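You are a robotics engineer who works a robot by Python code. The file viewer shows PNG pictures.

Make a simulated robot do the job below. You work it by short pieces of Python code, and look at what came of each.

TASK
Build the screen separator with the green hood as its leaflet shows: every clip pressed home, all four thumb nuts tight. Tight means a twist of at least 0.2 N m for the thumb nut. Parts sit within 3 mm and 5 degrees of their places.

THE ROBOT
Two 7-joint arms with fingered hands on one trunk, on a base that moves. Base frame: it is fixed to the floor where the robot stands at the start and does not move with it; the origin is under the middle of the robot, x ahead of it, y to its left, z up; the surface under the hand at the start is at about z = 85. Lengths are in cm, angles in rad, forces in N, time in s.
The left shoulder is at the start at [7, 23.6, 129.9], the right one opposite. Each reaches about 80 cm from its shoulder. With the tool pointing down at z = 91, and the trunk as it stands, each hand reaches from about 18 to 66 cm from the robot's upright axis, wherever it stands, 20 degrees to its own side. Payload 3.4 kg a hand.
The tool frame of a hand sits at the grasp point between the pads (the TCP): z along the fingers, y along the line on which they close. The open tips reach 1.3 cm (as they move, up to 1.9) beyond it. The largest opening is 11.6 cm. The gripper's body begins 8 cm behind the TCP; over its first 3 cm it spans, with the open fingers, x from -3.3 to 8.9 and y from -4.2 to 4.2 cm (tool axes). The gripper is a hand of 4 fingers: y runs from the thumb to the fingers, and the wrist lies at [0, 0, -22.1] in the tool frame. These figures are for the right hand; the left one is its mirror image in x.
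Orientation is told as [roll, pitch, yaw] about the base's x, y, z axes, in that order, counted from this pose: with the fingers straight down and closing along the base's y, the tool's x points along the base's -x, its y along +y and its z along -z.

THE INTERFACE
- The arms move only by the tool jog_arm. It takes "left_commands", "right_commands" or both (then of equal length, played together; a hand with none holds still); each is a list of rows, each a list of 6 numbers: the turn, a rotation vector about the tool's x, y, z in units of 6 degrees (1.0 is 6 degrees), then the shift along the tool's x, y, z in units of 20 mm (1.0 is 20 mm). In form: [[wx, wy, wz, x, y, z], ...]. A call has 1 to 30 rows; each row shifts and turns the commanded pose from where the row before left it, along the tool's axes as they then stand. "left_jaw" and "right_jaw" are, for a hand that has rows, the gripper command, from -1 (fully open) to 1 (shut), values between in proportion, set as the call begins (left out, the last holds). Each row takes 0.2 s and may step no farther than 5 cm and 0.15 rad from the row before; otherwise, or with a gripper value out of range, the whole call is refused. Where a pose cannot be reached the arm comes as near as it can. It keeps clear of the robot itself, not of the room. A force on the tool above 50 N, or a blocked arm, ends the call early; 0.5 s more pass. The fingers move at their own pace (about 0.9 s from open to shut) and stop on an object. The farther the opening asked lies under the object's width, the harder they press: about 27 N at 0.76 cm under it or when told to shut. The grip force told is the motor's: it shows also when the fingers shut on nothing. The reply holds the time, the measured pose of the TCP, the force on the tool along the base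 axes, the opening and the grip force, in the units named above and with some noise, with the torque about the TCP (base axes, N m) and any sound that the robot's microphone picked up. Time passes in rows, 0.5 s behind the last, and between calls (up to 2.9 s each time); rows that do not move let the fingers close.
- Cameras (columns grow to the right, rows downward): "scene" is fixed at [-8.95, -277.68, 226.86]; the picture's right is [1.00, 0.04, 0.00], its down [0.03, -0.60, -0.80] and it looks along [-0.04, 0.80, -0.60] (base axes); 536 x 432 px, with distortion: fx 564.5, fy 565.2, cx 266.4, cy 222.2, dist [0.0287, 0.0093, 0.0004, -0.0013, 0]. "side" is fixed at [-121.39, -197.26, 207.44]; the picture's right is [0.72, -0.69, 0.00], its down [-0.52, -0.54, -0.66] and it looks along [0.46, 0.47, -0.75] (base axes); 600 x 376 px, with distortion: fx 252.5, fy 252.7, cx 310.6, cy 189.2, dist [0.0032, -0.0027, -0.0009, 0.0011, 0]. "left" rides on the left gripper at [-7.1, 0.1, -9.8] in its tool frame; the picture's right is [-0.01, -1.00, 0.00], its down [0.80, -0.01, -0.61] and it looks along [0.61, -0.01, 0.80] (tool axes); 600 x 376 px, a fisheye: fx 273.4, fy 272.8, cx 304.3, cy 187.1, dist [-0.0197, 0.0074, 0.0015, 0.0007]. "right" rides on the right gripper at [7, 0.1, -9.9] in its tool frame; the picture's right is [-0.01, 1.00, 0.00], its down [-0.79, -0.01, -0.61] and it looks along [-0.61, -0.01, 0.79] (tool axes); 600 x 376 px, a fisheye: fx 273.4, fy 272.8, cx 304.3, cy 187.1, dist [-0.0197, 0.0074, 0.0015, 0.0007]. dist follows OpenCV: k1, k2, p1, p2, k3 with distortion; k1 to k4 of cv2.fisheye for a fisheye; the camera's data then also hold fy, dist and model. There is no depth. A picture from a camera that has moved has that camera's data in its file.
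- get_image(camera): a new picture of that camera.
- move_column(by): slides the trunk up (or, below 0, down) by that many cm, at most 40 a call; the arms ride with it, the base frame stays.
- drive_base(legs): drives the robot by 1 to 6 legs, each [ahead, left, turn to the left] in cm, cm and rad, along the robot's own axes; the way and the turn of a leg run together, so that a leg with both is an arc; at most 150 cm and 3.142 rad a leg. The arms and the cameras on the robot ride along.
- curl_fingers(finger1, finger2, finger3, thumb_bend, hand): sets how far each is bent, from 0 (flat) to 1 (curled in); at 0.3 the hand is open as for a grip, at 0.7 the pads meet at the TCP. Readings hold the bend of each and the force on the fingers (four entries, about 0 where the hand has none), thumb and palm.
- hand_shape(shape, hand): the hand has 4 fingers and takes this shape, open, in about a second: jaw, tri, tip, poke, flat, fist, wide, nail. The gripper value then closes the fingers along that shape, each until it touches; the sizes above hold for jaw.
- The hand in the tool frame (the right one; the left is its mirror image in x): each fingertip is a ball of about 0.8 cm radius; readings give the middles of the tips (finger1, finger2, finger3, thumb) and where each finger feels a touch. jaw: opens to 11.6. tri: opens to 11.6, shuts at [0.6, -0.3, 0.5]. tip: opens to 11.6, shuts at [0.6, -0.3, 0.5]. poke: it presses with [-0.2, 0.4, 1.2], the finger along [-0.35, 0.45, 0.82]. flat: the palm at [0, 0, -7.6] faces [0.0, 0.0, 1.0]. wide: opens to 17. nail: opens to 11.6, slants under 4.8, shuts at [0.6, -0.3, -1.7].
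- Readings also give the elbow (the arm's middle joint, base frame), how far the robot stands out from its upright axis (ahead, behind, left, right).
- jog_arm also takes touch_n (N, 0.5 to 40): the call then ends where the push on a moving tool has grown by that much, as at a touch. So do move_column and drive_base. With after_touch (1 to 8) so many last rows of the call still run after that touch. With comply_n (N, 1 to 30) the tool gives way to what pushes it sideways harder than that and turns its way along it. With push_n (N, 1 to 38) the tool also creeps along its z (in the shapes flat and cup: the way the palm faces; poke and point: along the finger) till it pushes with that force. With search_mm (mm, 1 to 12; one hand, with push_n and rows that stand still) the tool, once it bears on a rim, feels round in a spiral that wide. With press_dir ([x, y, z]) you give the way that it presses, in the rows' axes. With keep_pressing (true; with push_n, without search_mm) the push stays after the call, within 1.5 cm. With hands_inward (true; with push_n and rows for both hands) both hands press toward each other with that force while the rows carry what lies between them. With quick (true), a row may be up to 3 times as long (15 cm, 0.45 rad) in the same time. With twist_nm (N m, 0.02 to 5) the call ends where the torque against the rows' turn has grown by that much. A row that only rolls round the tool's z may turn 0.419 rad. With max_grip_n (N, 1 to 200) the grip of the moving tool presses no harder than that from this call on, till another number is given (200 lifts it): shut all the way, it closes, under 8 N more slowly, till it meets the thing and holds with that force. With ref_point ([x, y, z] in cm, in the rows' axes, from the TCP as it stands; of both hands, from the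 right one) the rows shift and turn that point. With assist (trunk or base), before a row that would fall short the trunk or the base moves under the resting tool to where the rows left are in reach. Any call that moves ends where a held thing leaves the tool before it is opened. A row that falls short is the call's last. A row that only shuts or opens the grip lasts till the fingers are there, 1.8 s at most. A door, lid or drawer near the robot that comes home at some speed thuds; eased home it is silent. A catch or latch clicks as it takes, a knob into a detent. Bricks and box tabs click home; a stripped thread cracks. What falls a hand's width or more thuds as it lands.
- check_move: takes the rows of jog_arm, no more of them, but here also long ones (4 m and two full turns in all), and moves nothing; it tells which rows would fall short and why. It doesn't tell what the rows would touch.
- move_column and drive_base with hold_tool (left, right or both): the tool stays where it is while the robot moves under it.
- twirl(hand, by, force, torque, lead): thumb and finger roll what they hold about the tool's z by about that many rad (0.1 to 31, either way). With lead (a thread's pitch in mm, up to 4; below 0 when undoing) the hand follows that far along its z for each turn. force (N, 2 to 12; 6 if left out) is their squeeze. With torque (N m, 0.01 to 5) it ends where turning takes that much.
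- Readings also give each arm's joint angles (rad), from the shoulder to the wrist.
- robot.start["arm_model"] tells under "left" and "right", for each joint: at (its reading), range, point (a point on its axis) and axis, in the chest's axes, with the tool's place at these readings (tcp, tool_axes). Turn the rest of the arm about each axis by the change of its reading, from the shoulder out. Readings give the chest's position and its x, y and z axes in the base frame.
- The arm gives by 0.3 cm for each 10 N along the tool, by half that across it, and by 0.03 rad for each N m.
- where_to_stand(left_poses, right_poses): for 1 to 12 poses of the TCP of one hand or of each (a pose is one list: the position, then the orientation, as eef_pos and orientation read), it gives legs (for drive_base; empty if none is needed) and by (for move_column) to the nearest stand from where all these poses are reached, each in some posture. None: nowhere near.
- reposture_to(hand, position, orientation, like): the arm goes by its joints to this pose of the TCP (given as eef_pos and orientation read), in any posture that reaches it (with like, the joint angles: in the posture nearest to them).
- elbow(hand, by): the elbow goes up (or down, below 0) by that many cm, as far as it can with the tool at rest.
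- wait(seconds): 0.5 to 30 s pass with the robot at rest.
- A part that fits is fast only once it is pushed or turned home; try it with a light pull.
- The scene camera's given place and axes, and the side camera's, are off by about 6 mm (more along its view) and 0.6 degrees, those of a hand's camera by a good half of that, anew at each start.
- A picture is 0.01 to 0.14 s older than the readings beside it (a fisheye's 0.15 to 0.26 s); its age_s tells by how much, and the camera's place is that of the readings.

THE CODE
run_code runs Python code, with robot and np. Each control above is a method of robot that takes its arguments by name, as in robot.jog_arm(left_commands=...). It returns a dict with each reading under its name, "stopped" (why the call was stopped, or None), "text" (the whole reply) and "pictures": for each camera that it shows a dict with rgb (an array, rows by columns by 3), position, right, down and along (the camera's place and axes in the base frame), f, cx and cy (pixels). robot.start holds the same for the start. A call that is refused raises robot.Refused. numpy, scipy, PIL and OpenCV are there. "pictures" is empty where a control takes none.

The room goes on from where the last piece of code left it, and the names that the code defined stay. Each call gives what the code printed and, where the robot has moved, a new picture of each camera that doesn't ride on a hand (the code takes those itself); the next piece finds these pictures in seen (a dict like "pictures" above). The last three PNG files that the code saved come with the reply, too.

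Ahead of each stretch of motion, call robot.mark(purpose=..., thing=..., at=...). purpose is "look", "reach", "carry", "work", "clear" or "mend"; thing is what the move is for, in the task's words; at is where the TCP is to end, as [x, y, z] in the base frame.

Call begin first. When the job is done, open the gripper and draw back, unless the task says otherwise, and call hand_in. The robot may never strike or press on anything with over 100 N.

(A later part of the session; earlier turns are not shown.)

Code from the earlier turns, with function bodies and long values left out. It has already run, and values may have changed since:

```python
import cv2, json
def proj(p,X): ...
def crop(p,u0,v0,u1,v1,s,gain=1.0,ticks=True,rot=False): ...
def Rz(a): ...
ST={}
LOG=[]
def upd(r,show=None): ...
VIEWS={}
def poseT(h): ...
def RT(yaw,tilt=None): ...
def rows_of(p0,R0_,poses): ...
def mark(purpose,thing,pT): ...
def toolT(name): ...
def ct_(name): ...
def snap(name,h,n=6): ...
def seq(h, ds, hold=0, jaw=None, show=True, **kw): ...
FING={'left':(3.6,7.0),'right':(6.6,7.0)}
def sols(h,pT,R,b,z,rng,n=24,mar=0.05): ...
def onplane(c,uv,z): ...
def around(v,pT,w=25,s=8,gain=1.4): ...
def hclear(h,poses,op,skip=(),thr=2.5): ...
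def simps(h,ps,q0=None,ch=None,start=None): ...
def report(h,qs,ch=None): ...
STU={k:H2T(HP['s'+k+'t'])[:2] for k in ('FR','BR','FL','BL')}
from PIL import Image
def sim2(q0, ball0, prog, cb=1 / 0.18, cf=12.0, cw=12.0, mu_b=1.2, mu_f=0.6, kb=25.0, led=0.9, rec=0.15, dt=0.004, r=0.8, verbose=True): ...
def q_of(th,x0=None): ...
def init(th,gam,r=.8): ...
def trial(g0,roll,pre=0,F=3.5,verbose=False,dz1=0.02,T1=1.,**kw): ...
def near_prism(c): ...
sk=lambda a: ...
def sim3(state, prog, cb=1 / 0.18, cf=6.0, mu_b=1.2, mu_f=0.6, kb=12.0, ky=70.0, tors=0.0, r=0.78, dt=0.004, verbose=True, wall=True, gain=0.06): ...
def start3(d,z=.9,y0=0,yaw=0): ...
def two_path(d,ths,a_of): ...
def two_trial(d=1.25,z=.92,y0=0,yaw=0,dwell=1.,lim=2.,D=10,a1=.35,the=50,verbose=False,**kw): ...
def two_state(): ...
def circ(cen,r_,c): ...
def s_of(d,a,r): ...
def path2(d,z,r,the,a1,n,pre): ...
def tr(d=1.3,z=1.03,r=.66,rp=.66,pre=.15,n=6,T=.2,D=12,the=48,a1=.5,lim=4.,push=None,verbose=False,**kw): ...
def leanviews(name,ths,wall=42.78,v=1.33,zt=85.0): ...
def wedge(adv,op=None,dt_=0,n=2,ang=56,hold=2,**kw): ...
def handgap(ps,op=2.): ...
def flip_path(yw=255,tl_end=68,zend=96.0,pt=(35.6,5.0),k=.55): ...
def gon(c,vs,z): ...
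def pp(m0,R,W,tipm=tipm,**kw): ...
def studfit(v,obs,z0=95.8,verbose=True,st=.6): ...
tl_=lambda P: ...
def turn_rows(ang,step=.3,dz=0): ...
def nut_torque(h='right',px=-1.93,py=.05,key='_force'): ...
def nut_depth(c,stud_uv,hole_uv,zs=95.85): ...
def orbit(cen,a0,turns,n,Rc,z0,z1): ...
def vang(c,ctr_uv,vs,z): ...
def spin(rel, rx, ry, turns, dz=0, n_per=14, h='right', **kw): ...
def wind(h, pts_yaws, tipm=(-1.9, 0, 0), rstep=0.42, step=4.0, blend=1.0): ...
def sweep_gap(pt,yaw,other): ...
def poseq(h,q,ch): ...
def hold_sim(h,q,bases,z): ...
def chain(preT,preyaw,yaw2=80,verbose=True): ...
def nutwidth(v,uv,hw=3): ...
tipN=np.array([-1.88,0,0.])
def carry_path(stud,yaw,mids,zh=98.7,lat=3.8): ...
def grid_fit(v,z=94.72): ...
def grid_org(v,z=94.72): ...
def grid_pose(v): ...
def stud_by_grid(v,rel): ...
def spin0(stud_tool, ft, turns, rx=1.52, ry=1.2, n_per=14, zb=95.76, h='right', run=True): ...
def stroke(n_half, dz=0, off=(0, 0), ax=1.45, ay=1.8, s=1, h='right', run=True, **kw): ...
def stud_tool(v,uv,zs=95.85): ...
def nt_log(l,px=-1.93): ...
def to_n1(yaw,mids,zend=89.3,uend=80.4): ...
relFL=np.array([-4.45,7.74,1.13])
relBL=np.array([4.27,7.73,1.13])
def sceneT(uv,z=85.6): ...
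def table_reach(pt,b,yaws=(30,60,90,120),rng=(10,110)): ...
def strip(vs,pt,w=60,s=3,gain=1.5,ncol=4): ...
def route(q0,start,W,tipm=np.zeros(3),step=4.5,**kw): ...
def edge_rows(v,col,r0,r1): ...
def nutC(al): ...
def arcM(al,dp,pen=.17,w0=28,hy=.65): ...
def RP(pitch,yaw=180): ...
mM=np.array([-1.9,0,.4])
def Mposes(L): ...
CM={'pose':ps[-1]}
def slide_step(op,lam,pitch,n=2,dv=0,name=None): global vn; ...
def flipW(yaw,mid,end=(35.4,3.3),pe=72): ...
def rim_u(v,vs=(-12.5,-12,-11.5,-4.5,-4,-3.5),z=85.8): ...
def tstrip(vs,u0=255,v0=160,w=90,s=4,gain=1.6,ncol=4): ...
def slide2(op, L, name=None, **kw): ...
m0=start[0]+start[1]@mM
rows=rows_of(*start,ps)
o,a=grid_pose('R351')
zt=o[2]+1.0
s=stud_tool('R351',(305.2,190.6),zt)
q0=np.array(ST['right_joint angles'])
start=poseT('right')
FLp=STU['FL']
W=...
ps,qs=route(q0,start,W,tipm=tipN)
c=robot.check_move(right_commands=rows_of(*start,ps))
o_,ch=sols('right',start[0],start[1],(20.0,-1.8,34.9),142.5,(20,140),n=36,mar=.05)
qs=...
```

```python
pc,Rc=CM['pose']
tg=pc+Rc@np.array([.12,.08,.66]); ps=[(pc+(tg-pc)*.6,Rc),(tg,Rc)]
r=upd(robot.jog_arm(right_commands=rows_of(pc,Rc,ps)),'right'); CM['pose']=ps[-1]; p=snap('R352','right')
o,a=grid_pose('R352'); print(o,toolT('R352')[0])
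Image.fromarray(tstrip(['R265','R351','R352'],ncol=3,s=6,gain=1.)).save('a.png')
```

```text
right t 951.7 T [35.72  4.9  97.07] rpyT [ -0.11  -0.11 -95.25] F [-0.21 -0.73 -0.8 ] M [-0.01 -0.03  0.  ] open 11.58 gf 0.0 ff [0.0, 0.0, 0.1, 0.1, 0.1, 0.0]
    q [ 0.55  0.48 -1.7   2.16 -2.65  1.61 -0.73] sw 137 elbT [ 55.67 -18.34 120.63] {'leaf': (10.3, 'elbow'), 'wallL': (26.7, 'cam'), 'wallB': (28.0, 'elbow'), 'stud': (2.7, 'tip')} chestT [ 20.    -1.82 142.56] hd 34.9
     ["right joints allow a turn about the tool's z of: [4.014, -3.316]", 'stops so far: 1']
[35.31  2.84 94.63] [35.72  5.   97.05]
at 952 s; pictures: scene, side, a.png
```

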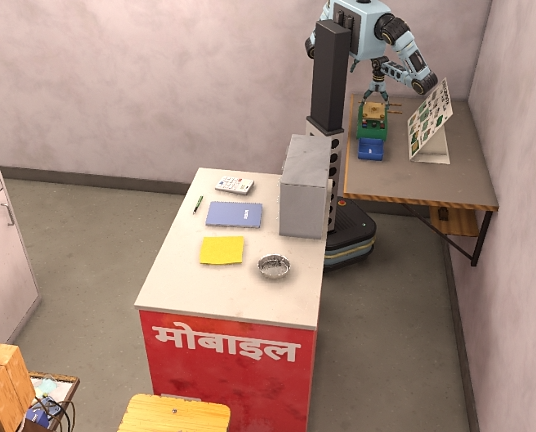

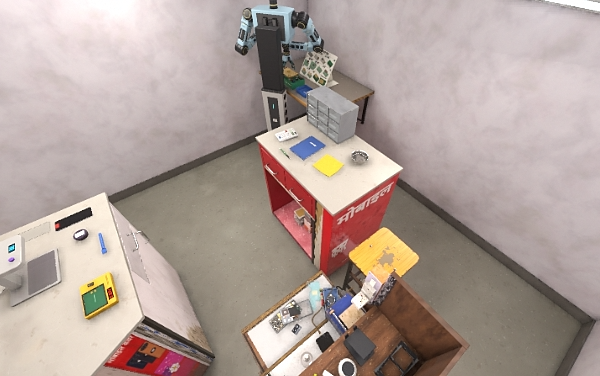

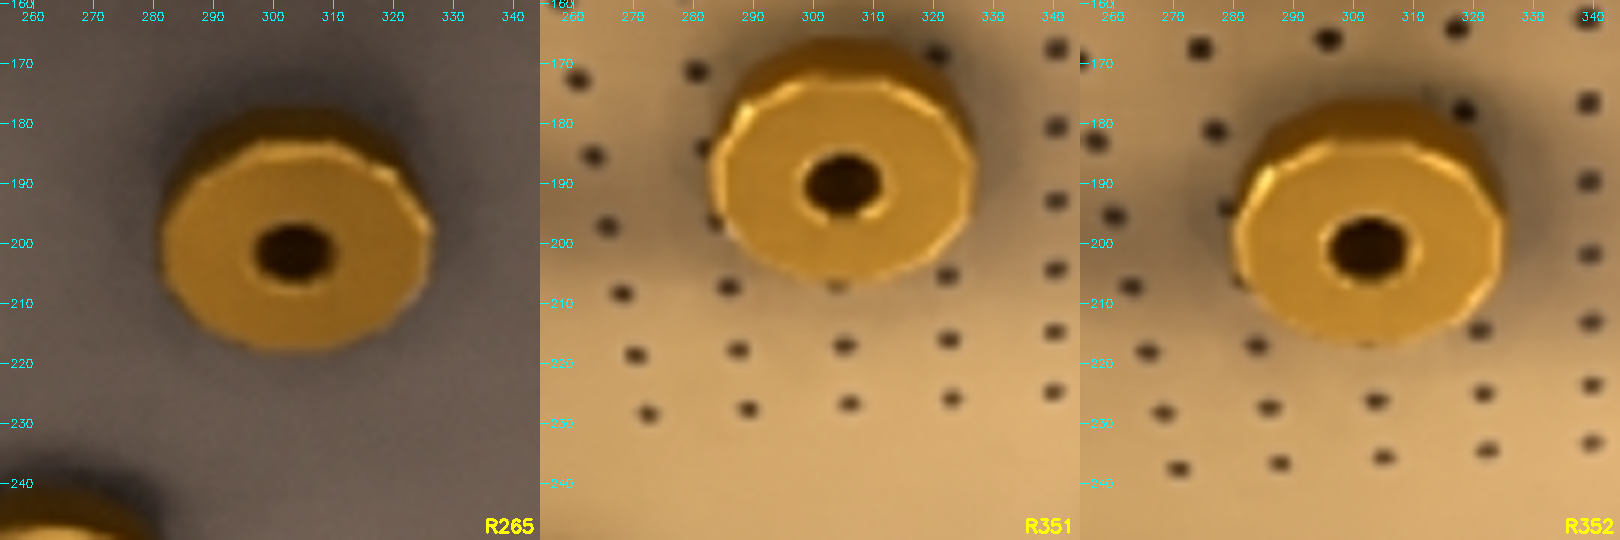

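```python
def flat_state():
    tp=np.array(ST['right_fingertips']); print('tips',tp[[1,2]].round(2).tolist(),'touch',LOG[-1].get('right_touch'))
r=upd(robot.hand_shape(shape='flat',hand='right'),'right'); flat_state()
r=upd(robot.jog_arm(right_commands=[[0]*6]*3,push_n=6),'right'); flat_state(); p=snap('R353','right')
Image.fromarray(tstrip(['R266','R267','R353'],ncol=3,s=6,gain=1.2)).save('a.png')
for i in range(338,346):
    L_=LOG[i]; tp=np.array(L_['right_fingertips']); print(i,L_['time'],np.round(L_['right_eef_pos'],2).tolist(),L_.get('right_shape'),'F',np.round(L_['right_force'],0).tolist(),'ff',np.round(L_['right_finger forces'][:5],0).tolist(),'tips',tp[[1,2]].round(2).tolist(),L_.get('right_touch'))
```

```text
right t 952.6 T [35.68  4.86 97.09] rpyT [ -0.11  -0.11 -95.25] F [-0.04  0.3   1.4 ] M [-0.01 -0.02  0.03] open 0.0 gf 0.1 ff [0.0, 1.9, 2.4, 0.0, 0.0, 0.0]
    q [ 0.55  0.48 -1.7   2.16 -2.65  1.61 -0.72] sw 137 elbT [ 55.67 -18.34 120.63] {'leaf': (10.3, 'elbow'), 'wallL': (26.7, 'cam'), 'wallB': (28.0, 'elbow'), 'stud': (2.7, 'tip')} chestT [ 19.98  -1.82 142.57] hd 34.9
     ['right_touch: [-, [-1.9, 1.27, 1.38], [-1.82, -0.95, 1.33], -]', 'stops so far: 1']
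tips [[-1.88, 1.96, 1.34], [-1.87, -1.69, 1.37]] touch [None, [-1.9, 1.27, 1.38], [-1.82, -0.95, 1.33], None]
right t 953.9 T [35.61  5.   97.04] rpyT [  0.29   0.17 -94.9 ] F [-0.97 -0.32 -0.3 ] M [ 0.02 -0.01  0.03] open 0.0 gf 0.2 ff [0.0, 2.2, 2.2, 0.0, 0.0, 0.0]
    q [ 0.55  0.48 -1.71  2.16 -2.66  1.61 -0.72] sw 137 elbT [ 55.56 -18.38 120.53] {'leaf': (10.4, 'elbow'), 'wallL': (26.8, 'cam'), 'wallB': (28.1, 'elbow'), 'stud': (2.8, 'tip')} chestT [ 19.86  -1.84 142.56] hd 34.9
     ['left_mean force: [0.13, 0.26, 0.02]', 'right_mean force: [-2.81, 0.03, 3.85]', 'right_touch: [-, [-1.84, 1.16, 1.47], [-1.9, -1.25, 1.42], -]', "right joints allow a turn about the tool's z of: [4.014, -3.316]", 'stops so far: 1']
tips [[-1.89, 1.56, 1.48], [-1.88, -1.51, 1.41]] touch [None, [-1.84, 1.16, 1.47], [-1.9, -1.25, 1.42], None]
338 725.2 [75.41, -36.7, 87.56] jaw F [-1.0, -0.0, 0.0] ff [0.0, 0.0, 0.0, 0.0, 0.0] tips [[-1.82, 6.6, 0.36], [-1.9, -6.67, 0.42]] None
339 725.9 [75.4, -36.93, 87.24] jaw F [-0.0, 0.0, -0.0] ff [0.0, 0.0, 0.0, 0.0, 0.0] tips [[-1.82, 6.6, 0.36], [-1.9, -6.67, 0.42]] None
340 726.8 [75.41, -36.94, 87.23] flat F [1.0, 0.0, 0.0] ff [0.0, 2.0, 2.0, 0.0, 0.0] tips [[-1.86, 1.69, 1.33], [-1.93, -2.01, 1.42]] [None, [-1.84, 1.0, 1.46], [-1.88, -1.28, 1.51], None]
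341 728.0 [75.35, -36.98, 87.23] flat F [-0.0, 0.0, 3.0] ff [0.0, 8.0, 7.0, 0.0, 0.0] tips [[-1.91, 1.77, 1.41], [-1.9, -1.62, 1.44]] [None, [-1.86, 1.39, 1.56], [-1.93, -1.18, 1.51], None]
342 728.8 [75.41, -36.89, 87.45] flat F [-1.0, 0.0, 0.0] ff [0.0, 10.0, 10.0, 0.0, 0.0] tips [[-1.89, 1.57, 1.38], [-1.89, -1.8, 1.29]] [None, [-1.76, 1.1, 1.37], [-1.95, -1.4, 1.34], None]
343 730.8 [75.43, -36.88, 87.43] flat F [1.0, 0.0, -0.0] ff [0.0, 17.0, 17.0, 0.0, 0.0] tips [[-1.89, 1.57, 1.38], [-1.9, -1.76, 1.43]] [None, [-1.82, 1.19, 1.42], [-1.88, -1.24, 1.39], None]
344 737.8 [75.43, -36.88, 87.43] flat F [-1.0, -0.0, -0.0] ff [0.0, 22.0, 22.0, 0.0, 0.0] tips [[-1.89, 1.57, 1.38], [-1.89, -1.64, 1.29]] [None, [-1.85, 1.23, 1.43], [-1.91, -1.1, 1.36], None]
345 743.9 [33.39, -5.85, 98.83] flat F [-0.0, -0.0, 0.0] ff [0.0, 22.0, 22.0, 0.0, 0.0] tips [[-1.89, 1.57, 1.38], [-1.89, -1.64, 1.29]] [None, [-1.91, 1.18, 1.36], [-1.94, -1.19, 1.46], None]
at 954 s; pictures: scene, side, a.png
```

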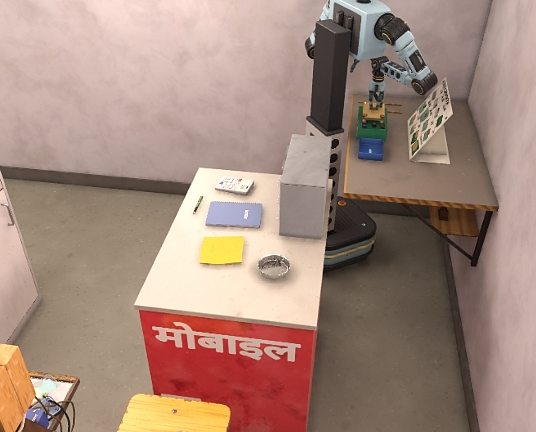

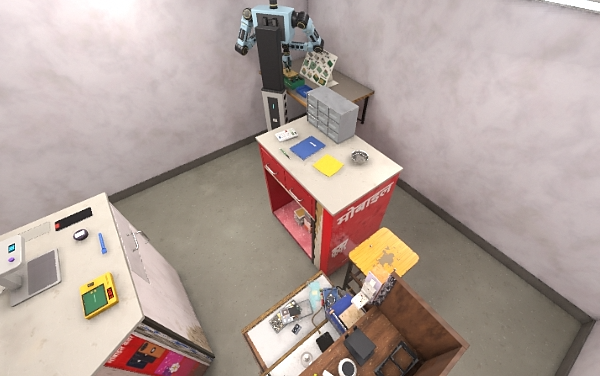

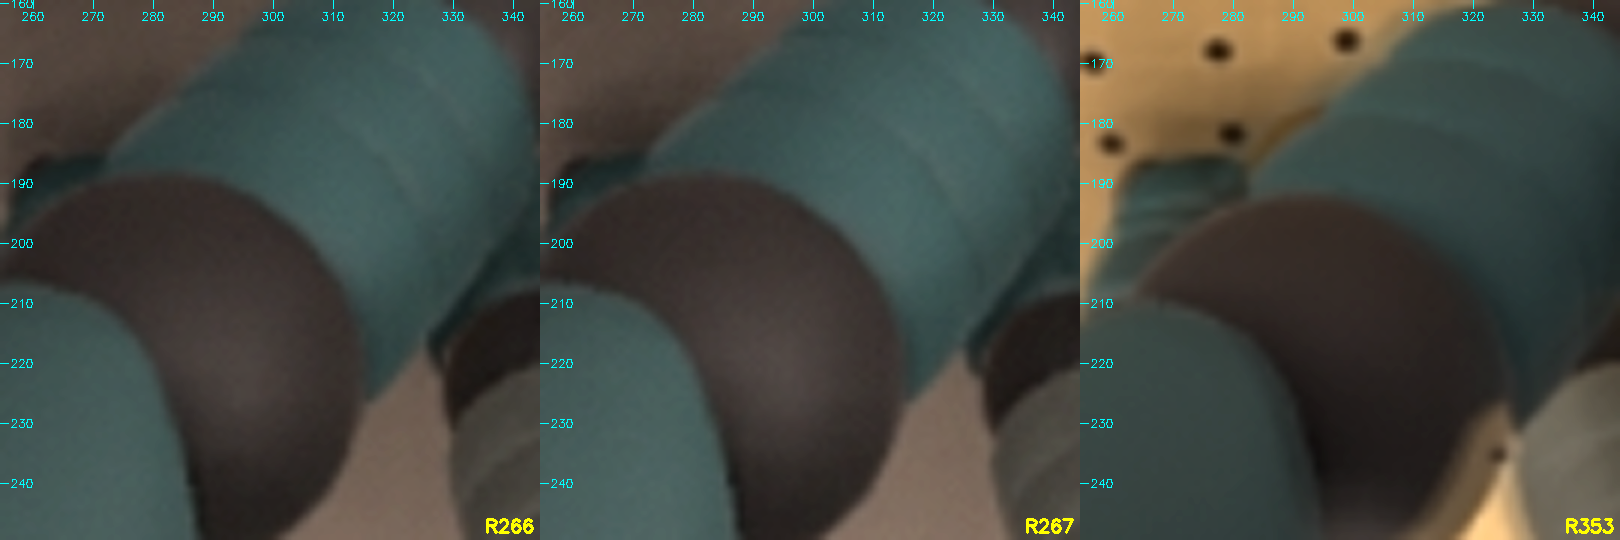

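```python
FING['right']=(3.2,5.9)
mark('carry','thumb nut',np.r_[STU['FL'],97.3]-RT(255)@tipN)
r=seq('right',[(0,0,.25),(0,0,.3)],hold=2); flat_state(); p=snap('R354','right')
Image.fromarray(tstrip(['R353','R354'],u0=240,v0=140,w=130,ncol=2,s=6,gain=1.2)).save('a.png')
```

```text
right t 955.7 T [35.53  4.98 97.4 ] rpyT [  0.17   0.06 -95.02] F [-0.45  0.35 -0.3 ] M [-0.01 -0.03  0.  ] open 0.0 gf 0.1 ff [0.1, 4.6, 4.7, 0.1, 0.0, 0.0]
    q [ 0.56  0.48 -1.7   2.18 -2.65  1.62 -0.72] sw 137 elbT [ 55.51 -18.1  120.56] {'leaf': (10.2, 'elbow'), 'wallL': (26.6, 'cam'), 'wallB': (27.9, 'elbow'), 'stud': (2.9, 'tip')} chestT [ 20.03  -1.62 142.43] hd 34.9
     ['left_mean force: [0.14, 0.05, 0.3]', 'right_mean force: [-0.1, -0.14, 0.08]', 'right_touch: [-, [-1.88, 1.18, 1.35], [-1.86, -1.14, 1.37], -]', "right joints allow a turn about the tool's z of: [4.014, -3.316]", 'stops so far: 1']
tips [[-1.89, 1.56, 1.48], [-1.85, -1.44, 1.41]] touch [None, [-1.88, 1.18, 1.35], [-1.86, -1.14, 1.37], None]
at 956 s; pictures: scene, side, a.png
```

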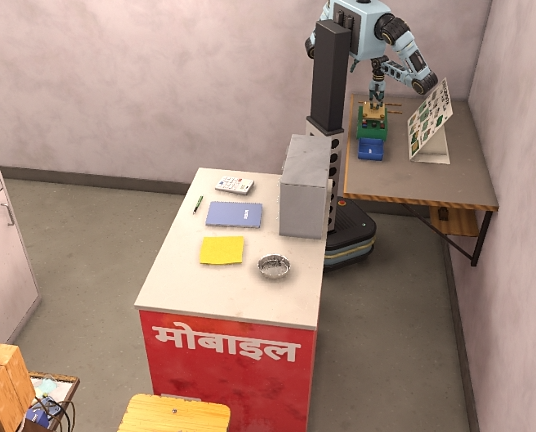

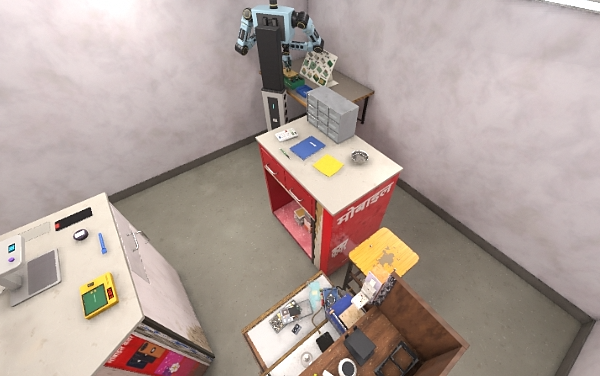

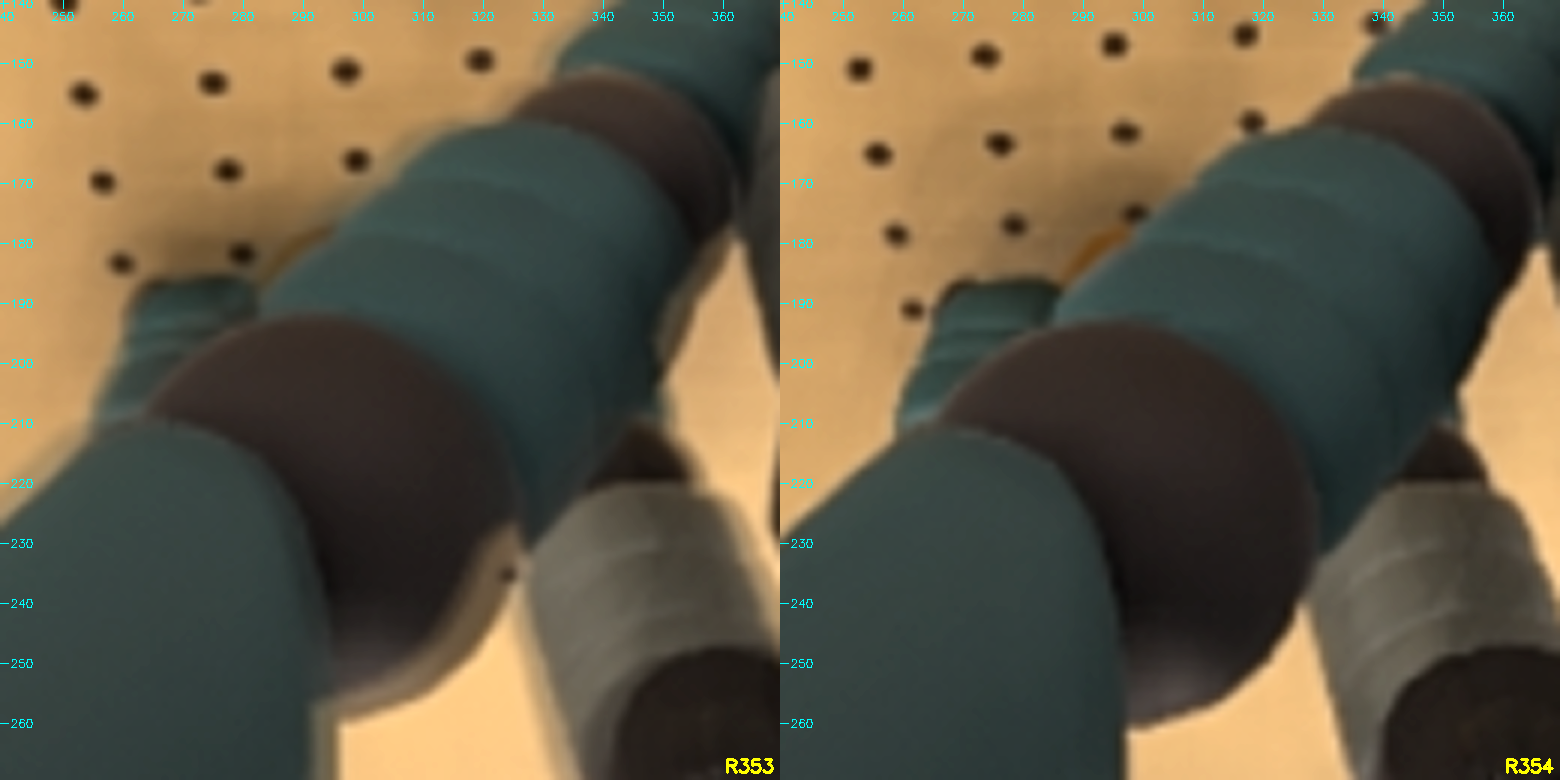

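```python
ims=[]
for k in ('R350','R351','R352','R354'):
    try:
        o,a=grid_pose(k); f=o+Rz(np.radians(a))@np.array(relFL); b_=o+Rz(np.radians(a))@np.array(relBL); print(k,o.round(2),round(a,2),f.round(2),proj(ct_(k),f).round(1),b_.round(2),proj(ct_(k),b_).round(1))
    except Exception as e: print(k,e); continue
    ims.append(np.vstack([around(k,f,20,10,1.),around(k,b_,20,10,1.)]))
Image.fromarray(np.hstack(ims)).save('a.png')
Image.fromarray(cv2.resize(VIEWS['R354']['p']['rgb'],None,fx=2,fy=2)).save('b.png')
```

```text
R350 [35.27  2.86 94.76] -0.09 [30.84 10.61 95.89] [332.5 102.9] [39.56 10.59 95.89] [442.  180.4]
R351 [35.27  2.86 94.65] -1.34 [31.01 10.7  95.78] [186.6  64.1] [39.72 10.49 95.78] [388.9  45.7]
R352 [35.31  2.84 94.63] -0.21 [30.89 10.6  95.76] [176.6  74.4] [39.61 10.56 95.76] [387.1  50.5]
R354 [35.26  2.83 94.66] -0.22 [30.84 10.59 95.79] [181.  71.] [39.56 10.54 95.79] [386.3  48.4]
at 956 s; pictures: a.png, b.png
```

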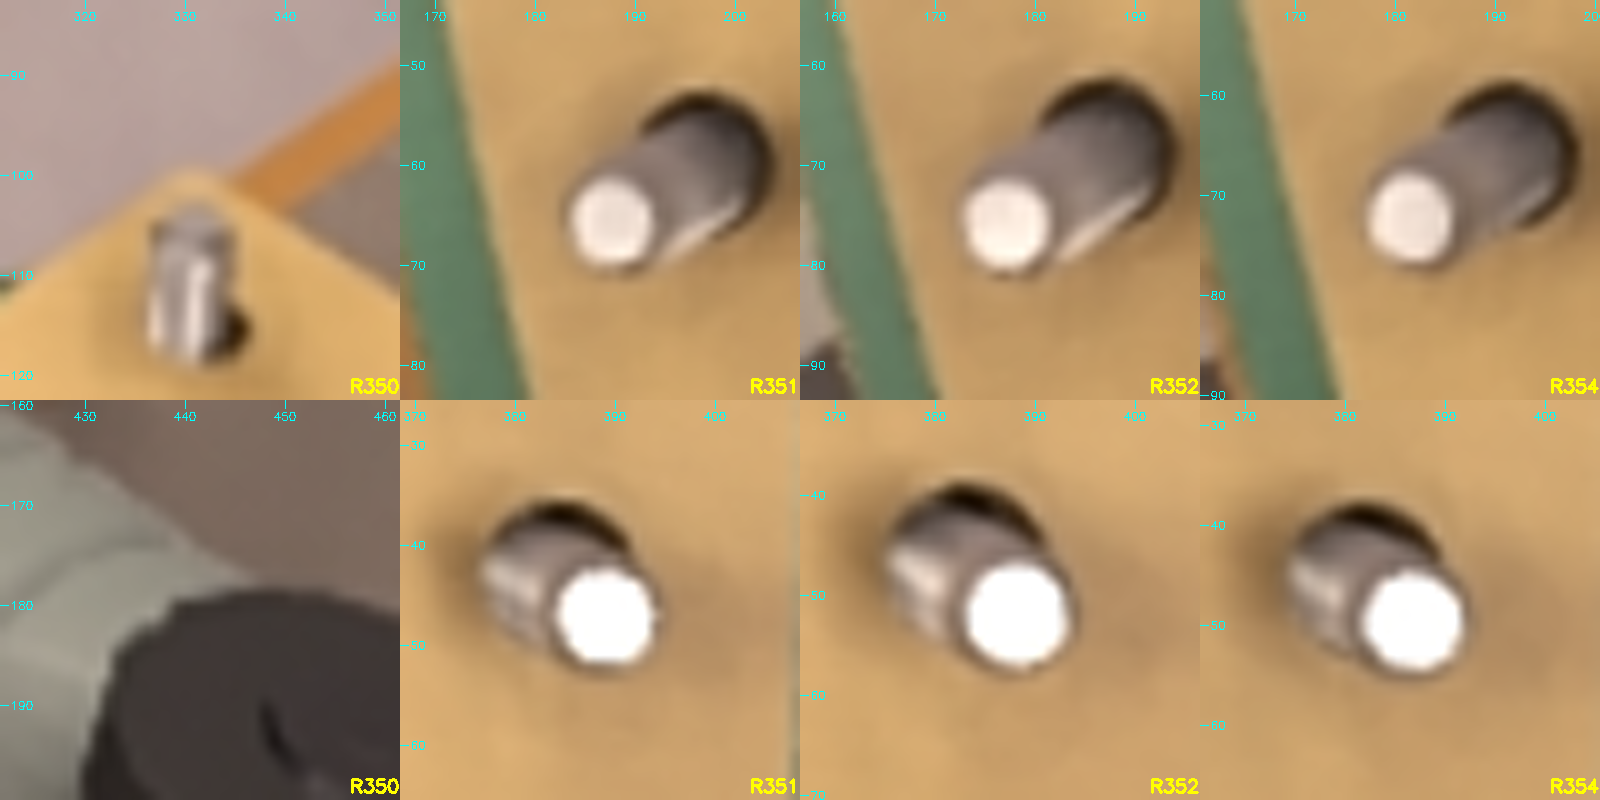

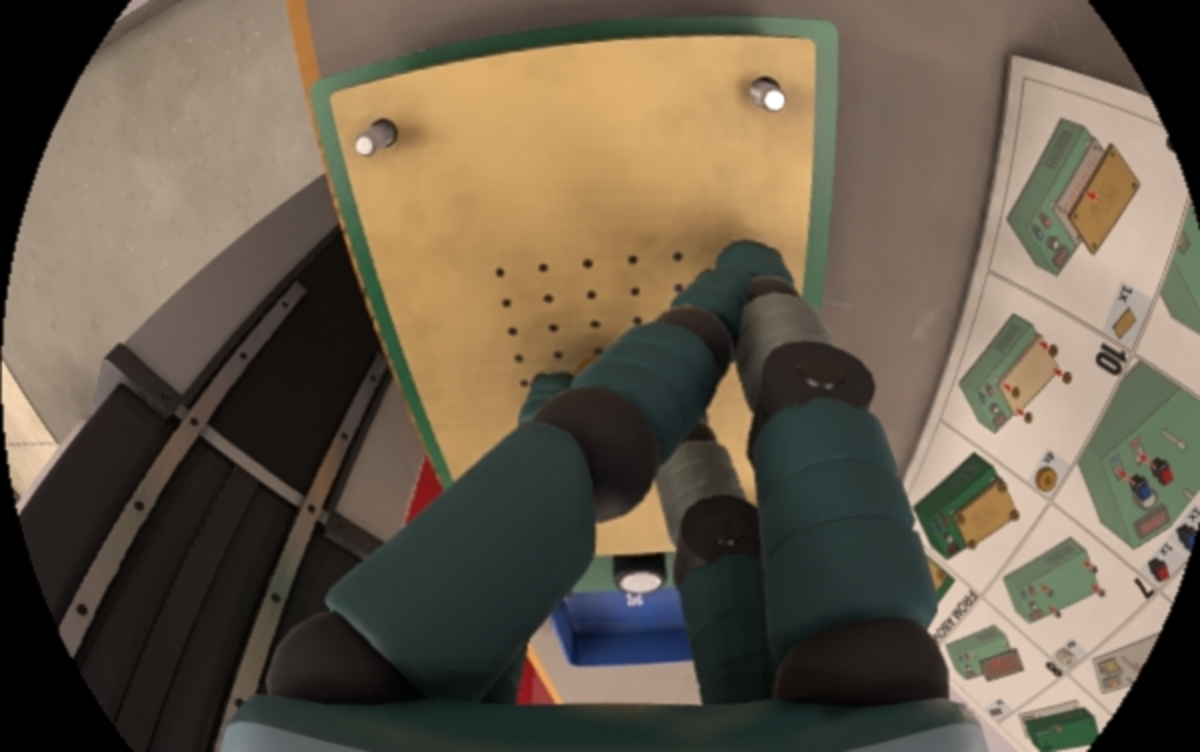

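```python
for nm,obs in (('FL',{'R352':(177.1,75.9),'R354':(181.6,72.3)}),('BL',{'R352':(388.2,51.9),'R354':(386.8,49.6)})):
    rr=[]
    for k,uv in obs.items():
        o,a=grid_pose(k); s=onplane(ct_(k),uv,o[2]+1.13); rr.append(Rz(-np.radians(a))@(s-o)); print(nm,s.round(2),rr[-1].round(2))
    globals()['rel'+nm]=np.mean(rr,0)
STU['FL']=np.array([30.87,10.54]); STU['BL']=np.array([39.61,10.5])
start=poseT('right'); q0=np.array(ST['right_joint angles']); m0=start[0]+start[1]@tipN; Rf=RT(255)
end=np.r_[STU['FL'],98.7]+Rf[:,1]*3.6
W=[(m0+[0,.3,1.2],264,0),(end,255,0)]
ps,qs=route(q0,start,W,tipm=tipN,step=2.2,blend=1.); print(handgap(ps))
r=upd(robot.jog_arm(right_commands=rows_of(*start,ps)),'right'); CM['pose']=ps[-1]; flat_state(); p=snap('R355','right')
f=toolT('R355')[0]+toolT('R355')[1]@stud_by_grid('R355',relFL); print(stud_by_grid('R355',relFL),f,proj(ct_('R355'),f))
Image.fromarray(cv2.resize(p['rgb'],None,fx=2,fy=2)).save('b.png'); Image.fromarray(around('R355',f,20,14,1.)).save('a.png')
```

```text
FL [30.89 10.53 95.76] [-4.44  7.67  1.13]
FL [30.85 10.52 95.79] [-4.44  7.68  1.13]
BL [39.65 10.5  95.76] [4.32 7.67 1.13]
BL [39.58 10.49 95.79] [4.29 7.68 1.13]
5 sw [137, 138, 138, 139, 139]
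   leaf [(10.2, 'el'), (10.4, 'el'), (10.8, 'el'), (11.3, 'el'), (11.5, 'el')]
   wall (27.9, 'elbow') q [ 0.55  0.27 -1.58  2.01 -2.59  1.7  -0.61] {}
5.6
right t 958.2 T [34.99 11.38 98.7 ] rpyT [   0.     -0.17 -105.04] F [ 0.82 -0.91 -0.2 ] M [-0.04 -0.   -0.04] open 0.0 gf 0.2 ff [0.0, 9.7, 9.7, 0.0, 0.0, 0.1]
    q [ 0.65  0.27 -1.66  2.   -2.51  1.66 -0.53] sw 133 elbT [ 54.82 -11.85 121.04] {'leaf': (10.8, 'elbow'), 'wallL': (20.4, 'cam'), 'wallB': (28.5, 'elbow'), 'stud': (1.7, 'tip')} chestT [ 20.05  -1.59 142.43] hd 34.9
     ['right_touch: [-, [-1.91, 1.24, 1.43], [-1.85, -0.99, 1.26], -]', "right joints allow a turn about the tool's z of: [3.84, -3.142]", 'stops so far: 1']
tips [[-1.89, 1.56, 1.48], [-1.9, -1.15, 1.35]] touch [None, [-1.91, 1.24, 1.43], [-1.85, -0.99, 1.26], None]
[-1.93 -3.8   2.91] [30.86 10.53 95.85] [237.68 184.52]
at 958 s; pictures: scene, side, b.png, a.png
```

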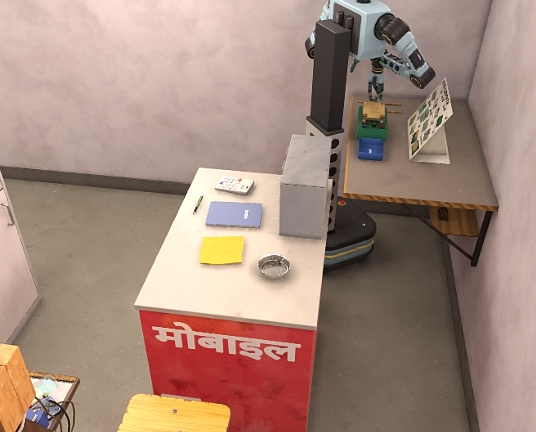

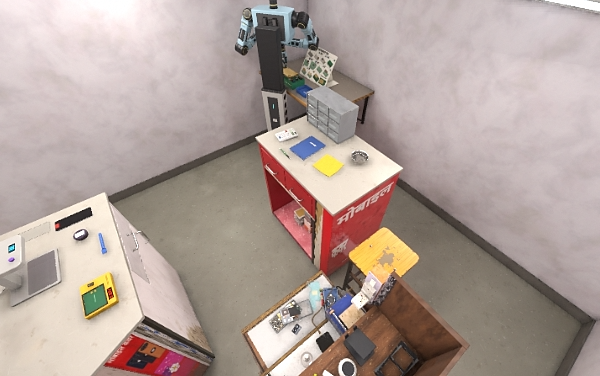

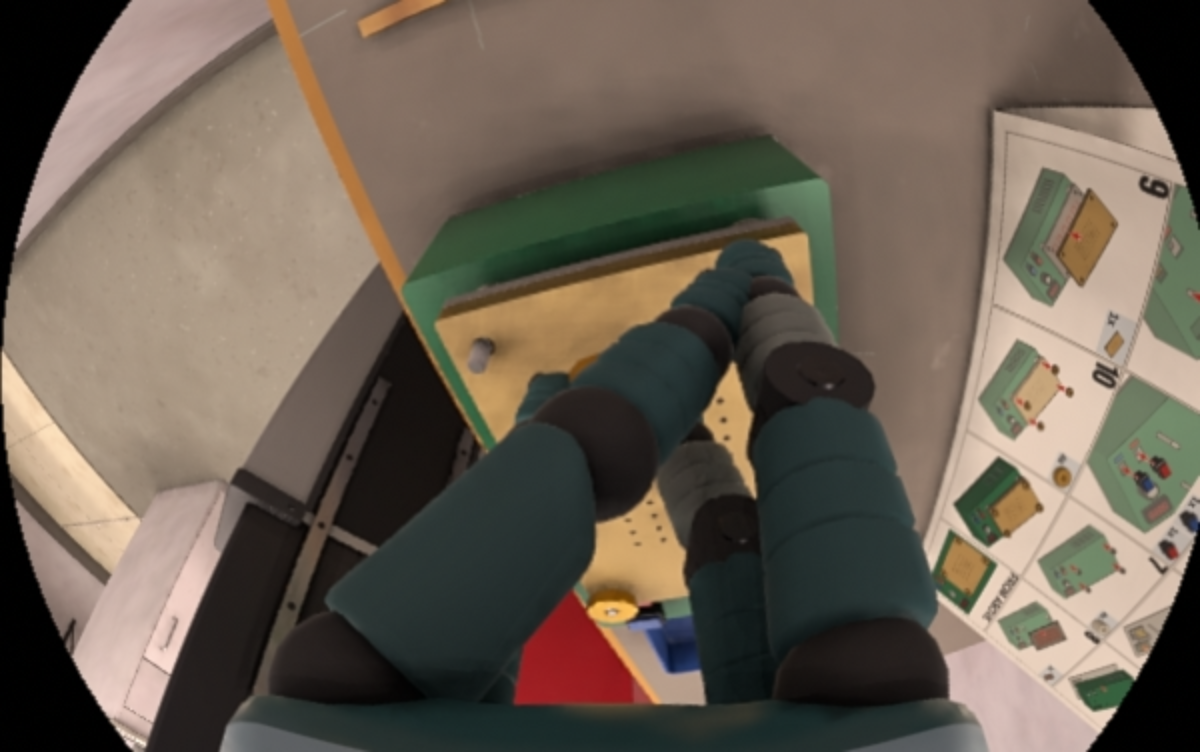

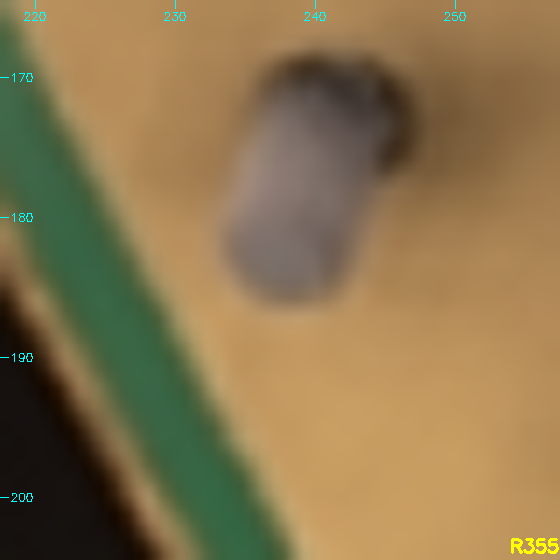

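```python
for zs in (95.78,95.85): print(zs,stud_tool('R355',(238.0,183.2),zs))
print(toolT('R355')[0]); flat_state()
r=robot.get_image(camera='right')
Image.fromarray(tstrip(['R354','R355','R269','R270'],u0=250,v0=165,w=50,ncol=4,s=8,gain=1.3)).save('a.png')
for i in range(344,350):
    L_=LOG[i]; tp=np.array(L_['right_fingertips']); print(i,L_['time'],np.round(L_['right_eef_pos'],2).tolist(),np.round(np.degrees(L_['right_orientation']),0).tolist(),L_.get('right_shape'),'F',np.round(L_['right_force'],0).tolist(),'ff',np.round(L_['right_finger forces'][:5],0).tolist(),'tips',tp[[1,2]].round(2).tolist(),L_.get('right_touch'),L_.get('stopped'))
```

```text
95.78 [-1.88 -3.78  2.98]
95.85 [-1.83 -3.76  2.91]
[35.03 11.41 98.76]
tips [[-1.89, 1.56, 1.48], [-1.9, -1.15, 1.35]] touch [None, [-1.91, 1.24, 1.43], [-1.85, -0.99, 1.26], None]
344 737.8 [75.43, -36.88, 87.43] [0.0, 0.0, 90.0] flat F [-1.0, -0.0, -0.0] ff [0.0, 22.0, 22.0, 0.0, 0.0] tips [[-1.89, 1.57, 1.38], [-1.89, -1.64, 1.29]] [None, [-1.85, 1.23, 1.43], [-1.91, -1.1, 1.36], None] None
345 743.9 [33.39, -5.85, 98.83] [0.0, -0.0, -82.0] flat F [-0.0, -0.0, 0.0] ff [0.0, 22.0, 22.0, 0.0, 0.0] tips [[-1.89, 1.57, 1.38], [-1.89, -1.64, 1.29]] [None, [-1.91, 1.18, 1.36], [-1.94, -1.19, 1.46], None] None
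346 744.9 [30.01, -6.09, 98.52] [0.0, -0.0, -82.0] flat F [0.0, -1.0, -0.0] ff [0.0, 22.0, 22.0, 0.0, 0.0] tips [[-1.89, 1.57, 1.38], [-1.89, -1.64, 1.29]] [None, [-1.89, 1.16, 1.44], [-1.95, -1.19, 1.43], None] None
347 746.6 [30.06, -6.18, 98.03] [0.0, -0.0, -82.0] flat F [1.0, -1.0, 1.0] ff [0.0, 22.0, 22.0, 0.0, 0.0] tips [[-1.89, 1.57, 1.38], [-1.89, -1.64, 1.29]] [None, [-1.92, 1.19, 1.38], [-1.93, -1.29, 1.38], None] stopped in row 6 (right hand): the force on the tool changed by as much as was asked; the commanded pose now lies on the row's line, as far along as the tool got
348 751.4 [31.08, -9.71, 97.26] [0.0, 0.0, 119.0] flat F [2.0, -3.0, 3.0] ff [0.0, 22.0, 22.0, 0.0, 0.0] tips [[-1.89, 1.57, 1.38], [-1.89, -1.64, 1.29]] [None, [-1.9, 1.08, 1.39], [-1.75, -1.17, 1.36], None] None
349 752.3 [31.12, -9.56, 97.22] [-0.0, -0.0, 119.0] jaw F [-0.0, 0.0, -0.0] ff [0.0, 0.0, 0.0, 0.0, 0.0] tips [[-1.93, 6.42, 0.54], [-1.85, -6.42, 0.63]] None None
at 958 s; pictures: a.png
```

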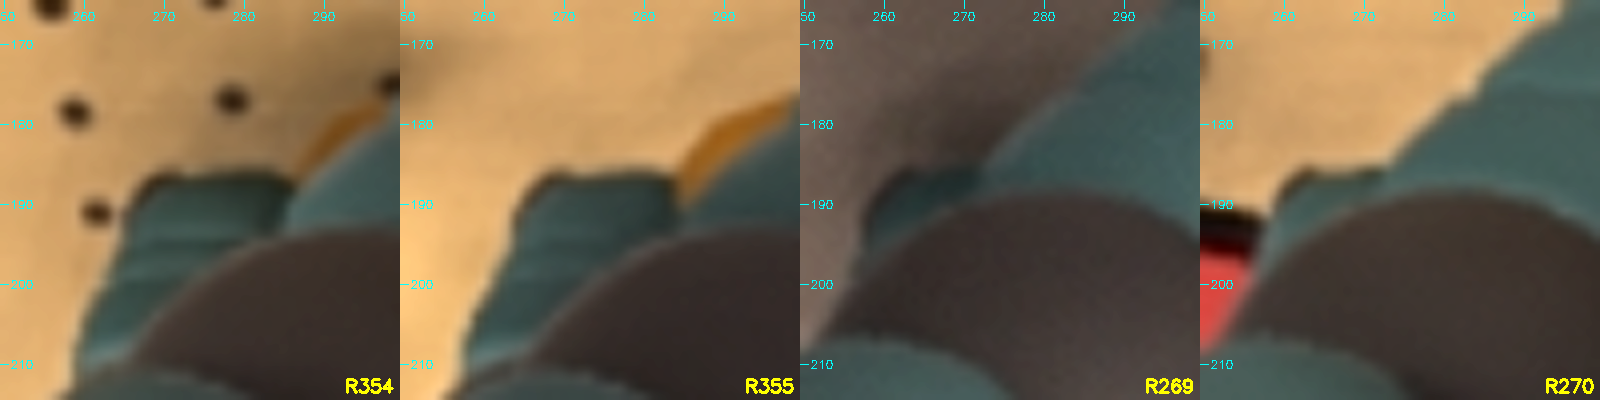

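```python
rows=[[0,0,0,0,-1.6/2,0],[0,0,0,0,-1.5/2,.1/2],[0,0,0,0,-.64/2,.12/2],[0,0,0,0,0,.05/2]]+[[0,0,0,0,0,.14/2]]*7
r=upd(robot.jog_arm(right_commands=rows,touch_n=3),'right'); flat_state(); p=snap('R356','right')
print(stud_by_grid('R356',relFL))
Image.fromarray(tstrip(['R355','R356'],u0=240,v0=140,w=130,ncol=2,s=6,gain=1.2)).save('a.png')
```

```text
right t 961.9 T [31.46 12.24 97.58] rpyT [   0.     -0.29 -105.04] F [-1.28 -1.07  0.1 ] M [-0.    0.02 -0.01] open 0.0 gf 0.0 ff [0.0, 18.8, 19.3, 0.0, 0.1, 0.0]
    q [ 0.66  0.15 -1.75  1.91 -2.52  1.62 -0.45] sw 133 elbT [ 53.4   -9.11 120.53] {'leaf': (12.2, 'elbow'), 'wallL': (19.4, 'cam'), 'wallB': (30.3, 'elbow'), 'stud': (2.4, 'tip')} chestT [ 19.98  -1.61 142.47] hd 34.9
     ['right_touch: [-, [-1.9, 1.1, 1.39], [-1.84, -1.16, 1.4], -]', "right joints allow a turn about the tool's z of: [3.665, -3.142]", 'stops so far: 1']
tips [[-1.9, 1.26, 1.4], [-1.86, -1.22, 1.44]] touch [None, [-1.9, 1.1, 1.39], [-1.84, -1.16, 1.4], None]
Traceback (most recent call last):
  File "code691", line 3, in <module>
    print(stud_by_grid('R356',relFL))
          ~~~~~~~~~~~~^^^^^^^^^^^^^^
  File "code552", line 5, in stud_by_grid
    o,a=grid_pose(v); P,R=toolT(v); return R.T@(o+Rz(np.radians(a))@rel-P)
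        ~~~~~~~~~^^^
  File "code552", line 3, in grid_pose
    cc=ct_(v); n,o,a,zs,_=grid_org(v); z=float(zs.split()[-1]); n,o,a,zs,_=grid_org(v,z); return np.r_[o,z],a
                          ~~~~~~~~^^^
  File "code551", line 8, in grid_org
    P=np.array(P); pit=np.array([1.12,.9]); o=np.array([35.35,2.55]); o=o+np.angle(np.exp(2j*np.pi*(P-o)/pit).mean(0))/2/np.pi*pit; ij=np.round((P-o)/pit)*pit; ok=np.linalg.norm(P-o-ij,axis=1)<.2; P,ij=P[ok],ij[ok]
                                                                                                    ~^~
ValueError: operands could not be broadcast together with shapes (0,) (2,)
at 962 s; pictures: scene, side
```

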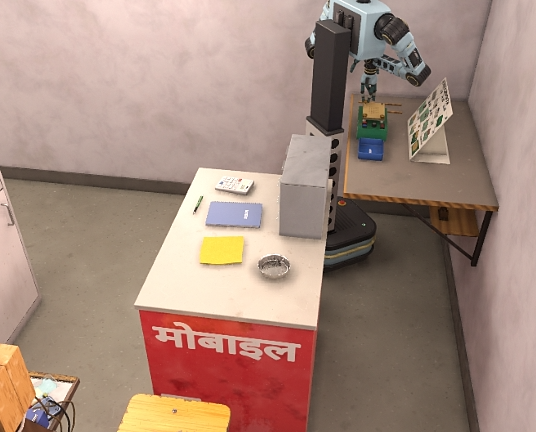

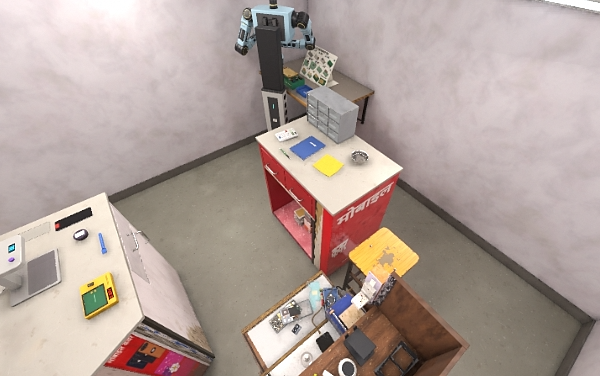

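```python
p=VIEWS['R356']['p']; P,R=toolT('R356'); print(P, R.T@(np.r_[STU['FL'],95.82]-P))
Image.fromarray(tstrip(['R355','R356'],u0=240,v0=140,w=130,ncol=2,s=6,gain=1.2)).save('a.png')
Image.fromarray(cv2.resize(p['rgb'],None,fx=2,fy=2)).save('b.png')
```

```text
[31.4  12.27 97.57] [-1.8  -0.07  1.76]
at 962 s; pictures: a.png, b.png
```

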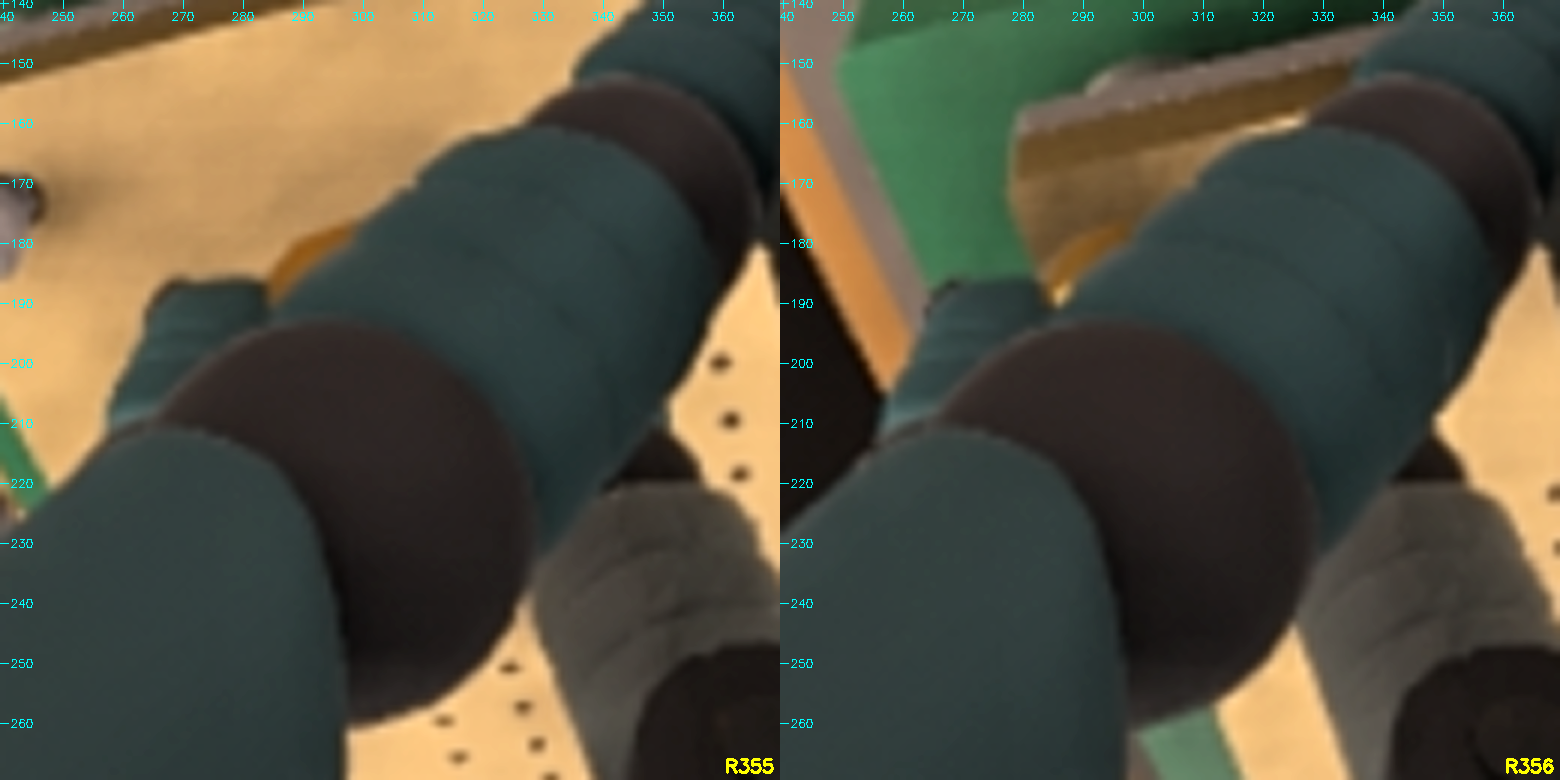

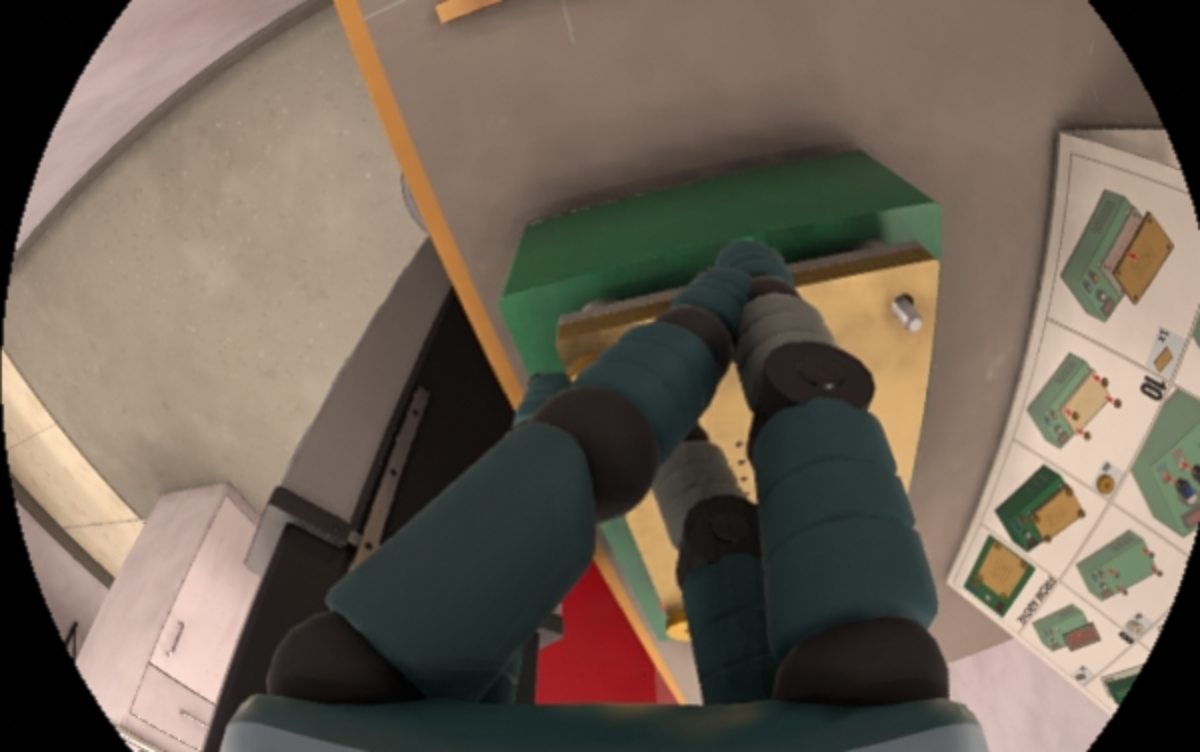

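```python
rows=turn_rows(3.25,.146); print(len(rows))
start=poseT('right'); m0=start[0]+start[1]@tipN
ps,qs=route(np.array(ST['right_joint angles']),start,[(m0,162,0),(m0-[0,0,.3],69,0)],tipm=tipN); report('right',qs); print(handgap(ps))
mark('work','thumb nut',ps[-1][0])
r=upd(robot.jog_arm(right_commands=rows,ref_point=[-1.85,-.04,1.4],push_n=3),'right'); flat_state(); print(nut_torque()); p=snap('R357','right')
P,R=toolT('R357'); print(P, R.T@(np.r_[STU['FL'],95.82]-P))
Image.fromarray(tstrip(['R356','R357'],u0=240,v0=140,w=130,ncol=2,s=6,gain=1.2)).save('a.png')
```

```text
24
24 sw [134, 136, 138, 140, 143, 145, 147, 150, 152, 155, 157, 157, 157, 157, 157, 157, 157, 157, 157, 156, 157, 157, 157, 157]
   leaf [(12.3, 'el'), (12.3, 'el'), (12.4, 'el'), (12.6, 'el'), (12.7, 'el'), (13.0, 'el'), (13.2, 'el'), (13.6, 'el'), (14.0, 'el'), (14.4, 'el'), (14.9, 'el'), (14.8, 'el'), (14.8, 'el'), (14.7, 'el'), (14.6, 'el'), (14.6, 'el'), (14.6, 'el'), (14.5, 'el'), (14.5, 'el'), (14.6, 'el'), (14.6, 'el'), (14.6, 'el'), (14.7, 'el'), (14.8, 'el')]
   wall (30.5, 'elbow') q [ 0.3   0.25 -1.56  2.01 -2.84  1.76  2.59] {'gold': 1.36, 'sFL': 0.63}
right [0.3, 0.25, -1.56, 2.01, -2.84, 1.76, 2.59] sw 157 {'wallL': (19.6, 'cam'), 'leaf': (12.3, 'elbow')} margin 0.02 j5 minq2 0.16 minq4 1.91
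4.2
right t 967.3 T [30.16  8.77 97.31] rpyT [ 0.17  0.   68.62] F [ 0.29 -1.48  3.9 ] M [ 0.06 -0.    0.02] open 0.0 gf 0.2 ff [0.0, 21.9, 22.4, 0.0, 0.0, 0.0]
    q [ 0.24  0.25 -1.51  2.01 -2.88  1.77  2.55] sw 161 elbT [ 46.89 -16.63 116.21] {'leaf': (15.7, 'elbow'), 'wallL': (29.3, 'knuckle'), 'wallB': (36.9, 'elbow'), 'stud': (2.3, 'tip')} chestT [ 19.99  -1.67 142.48] hd 34.9
     ['right_touch: [-, [-1.98, 1.04, 1.4], [-1.9, -1.12, 1.47], -]', "right joints allow a turn about the tool's z of: [0.349, -6.283]", 'stops so far: 1']
tips [[-1.9, 1.26, 1.4], [-1.86, -1.22, 1.44]] touch [None, [-1.98, 1.04, 1.4], [-1.9, -1.12, 1.47], None]
0.03488401808856169
[30.17  8.71 97.3 ] [-1.96  0.01  1.48]
at 967 s; pictures: scene, side, a.png
```

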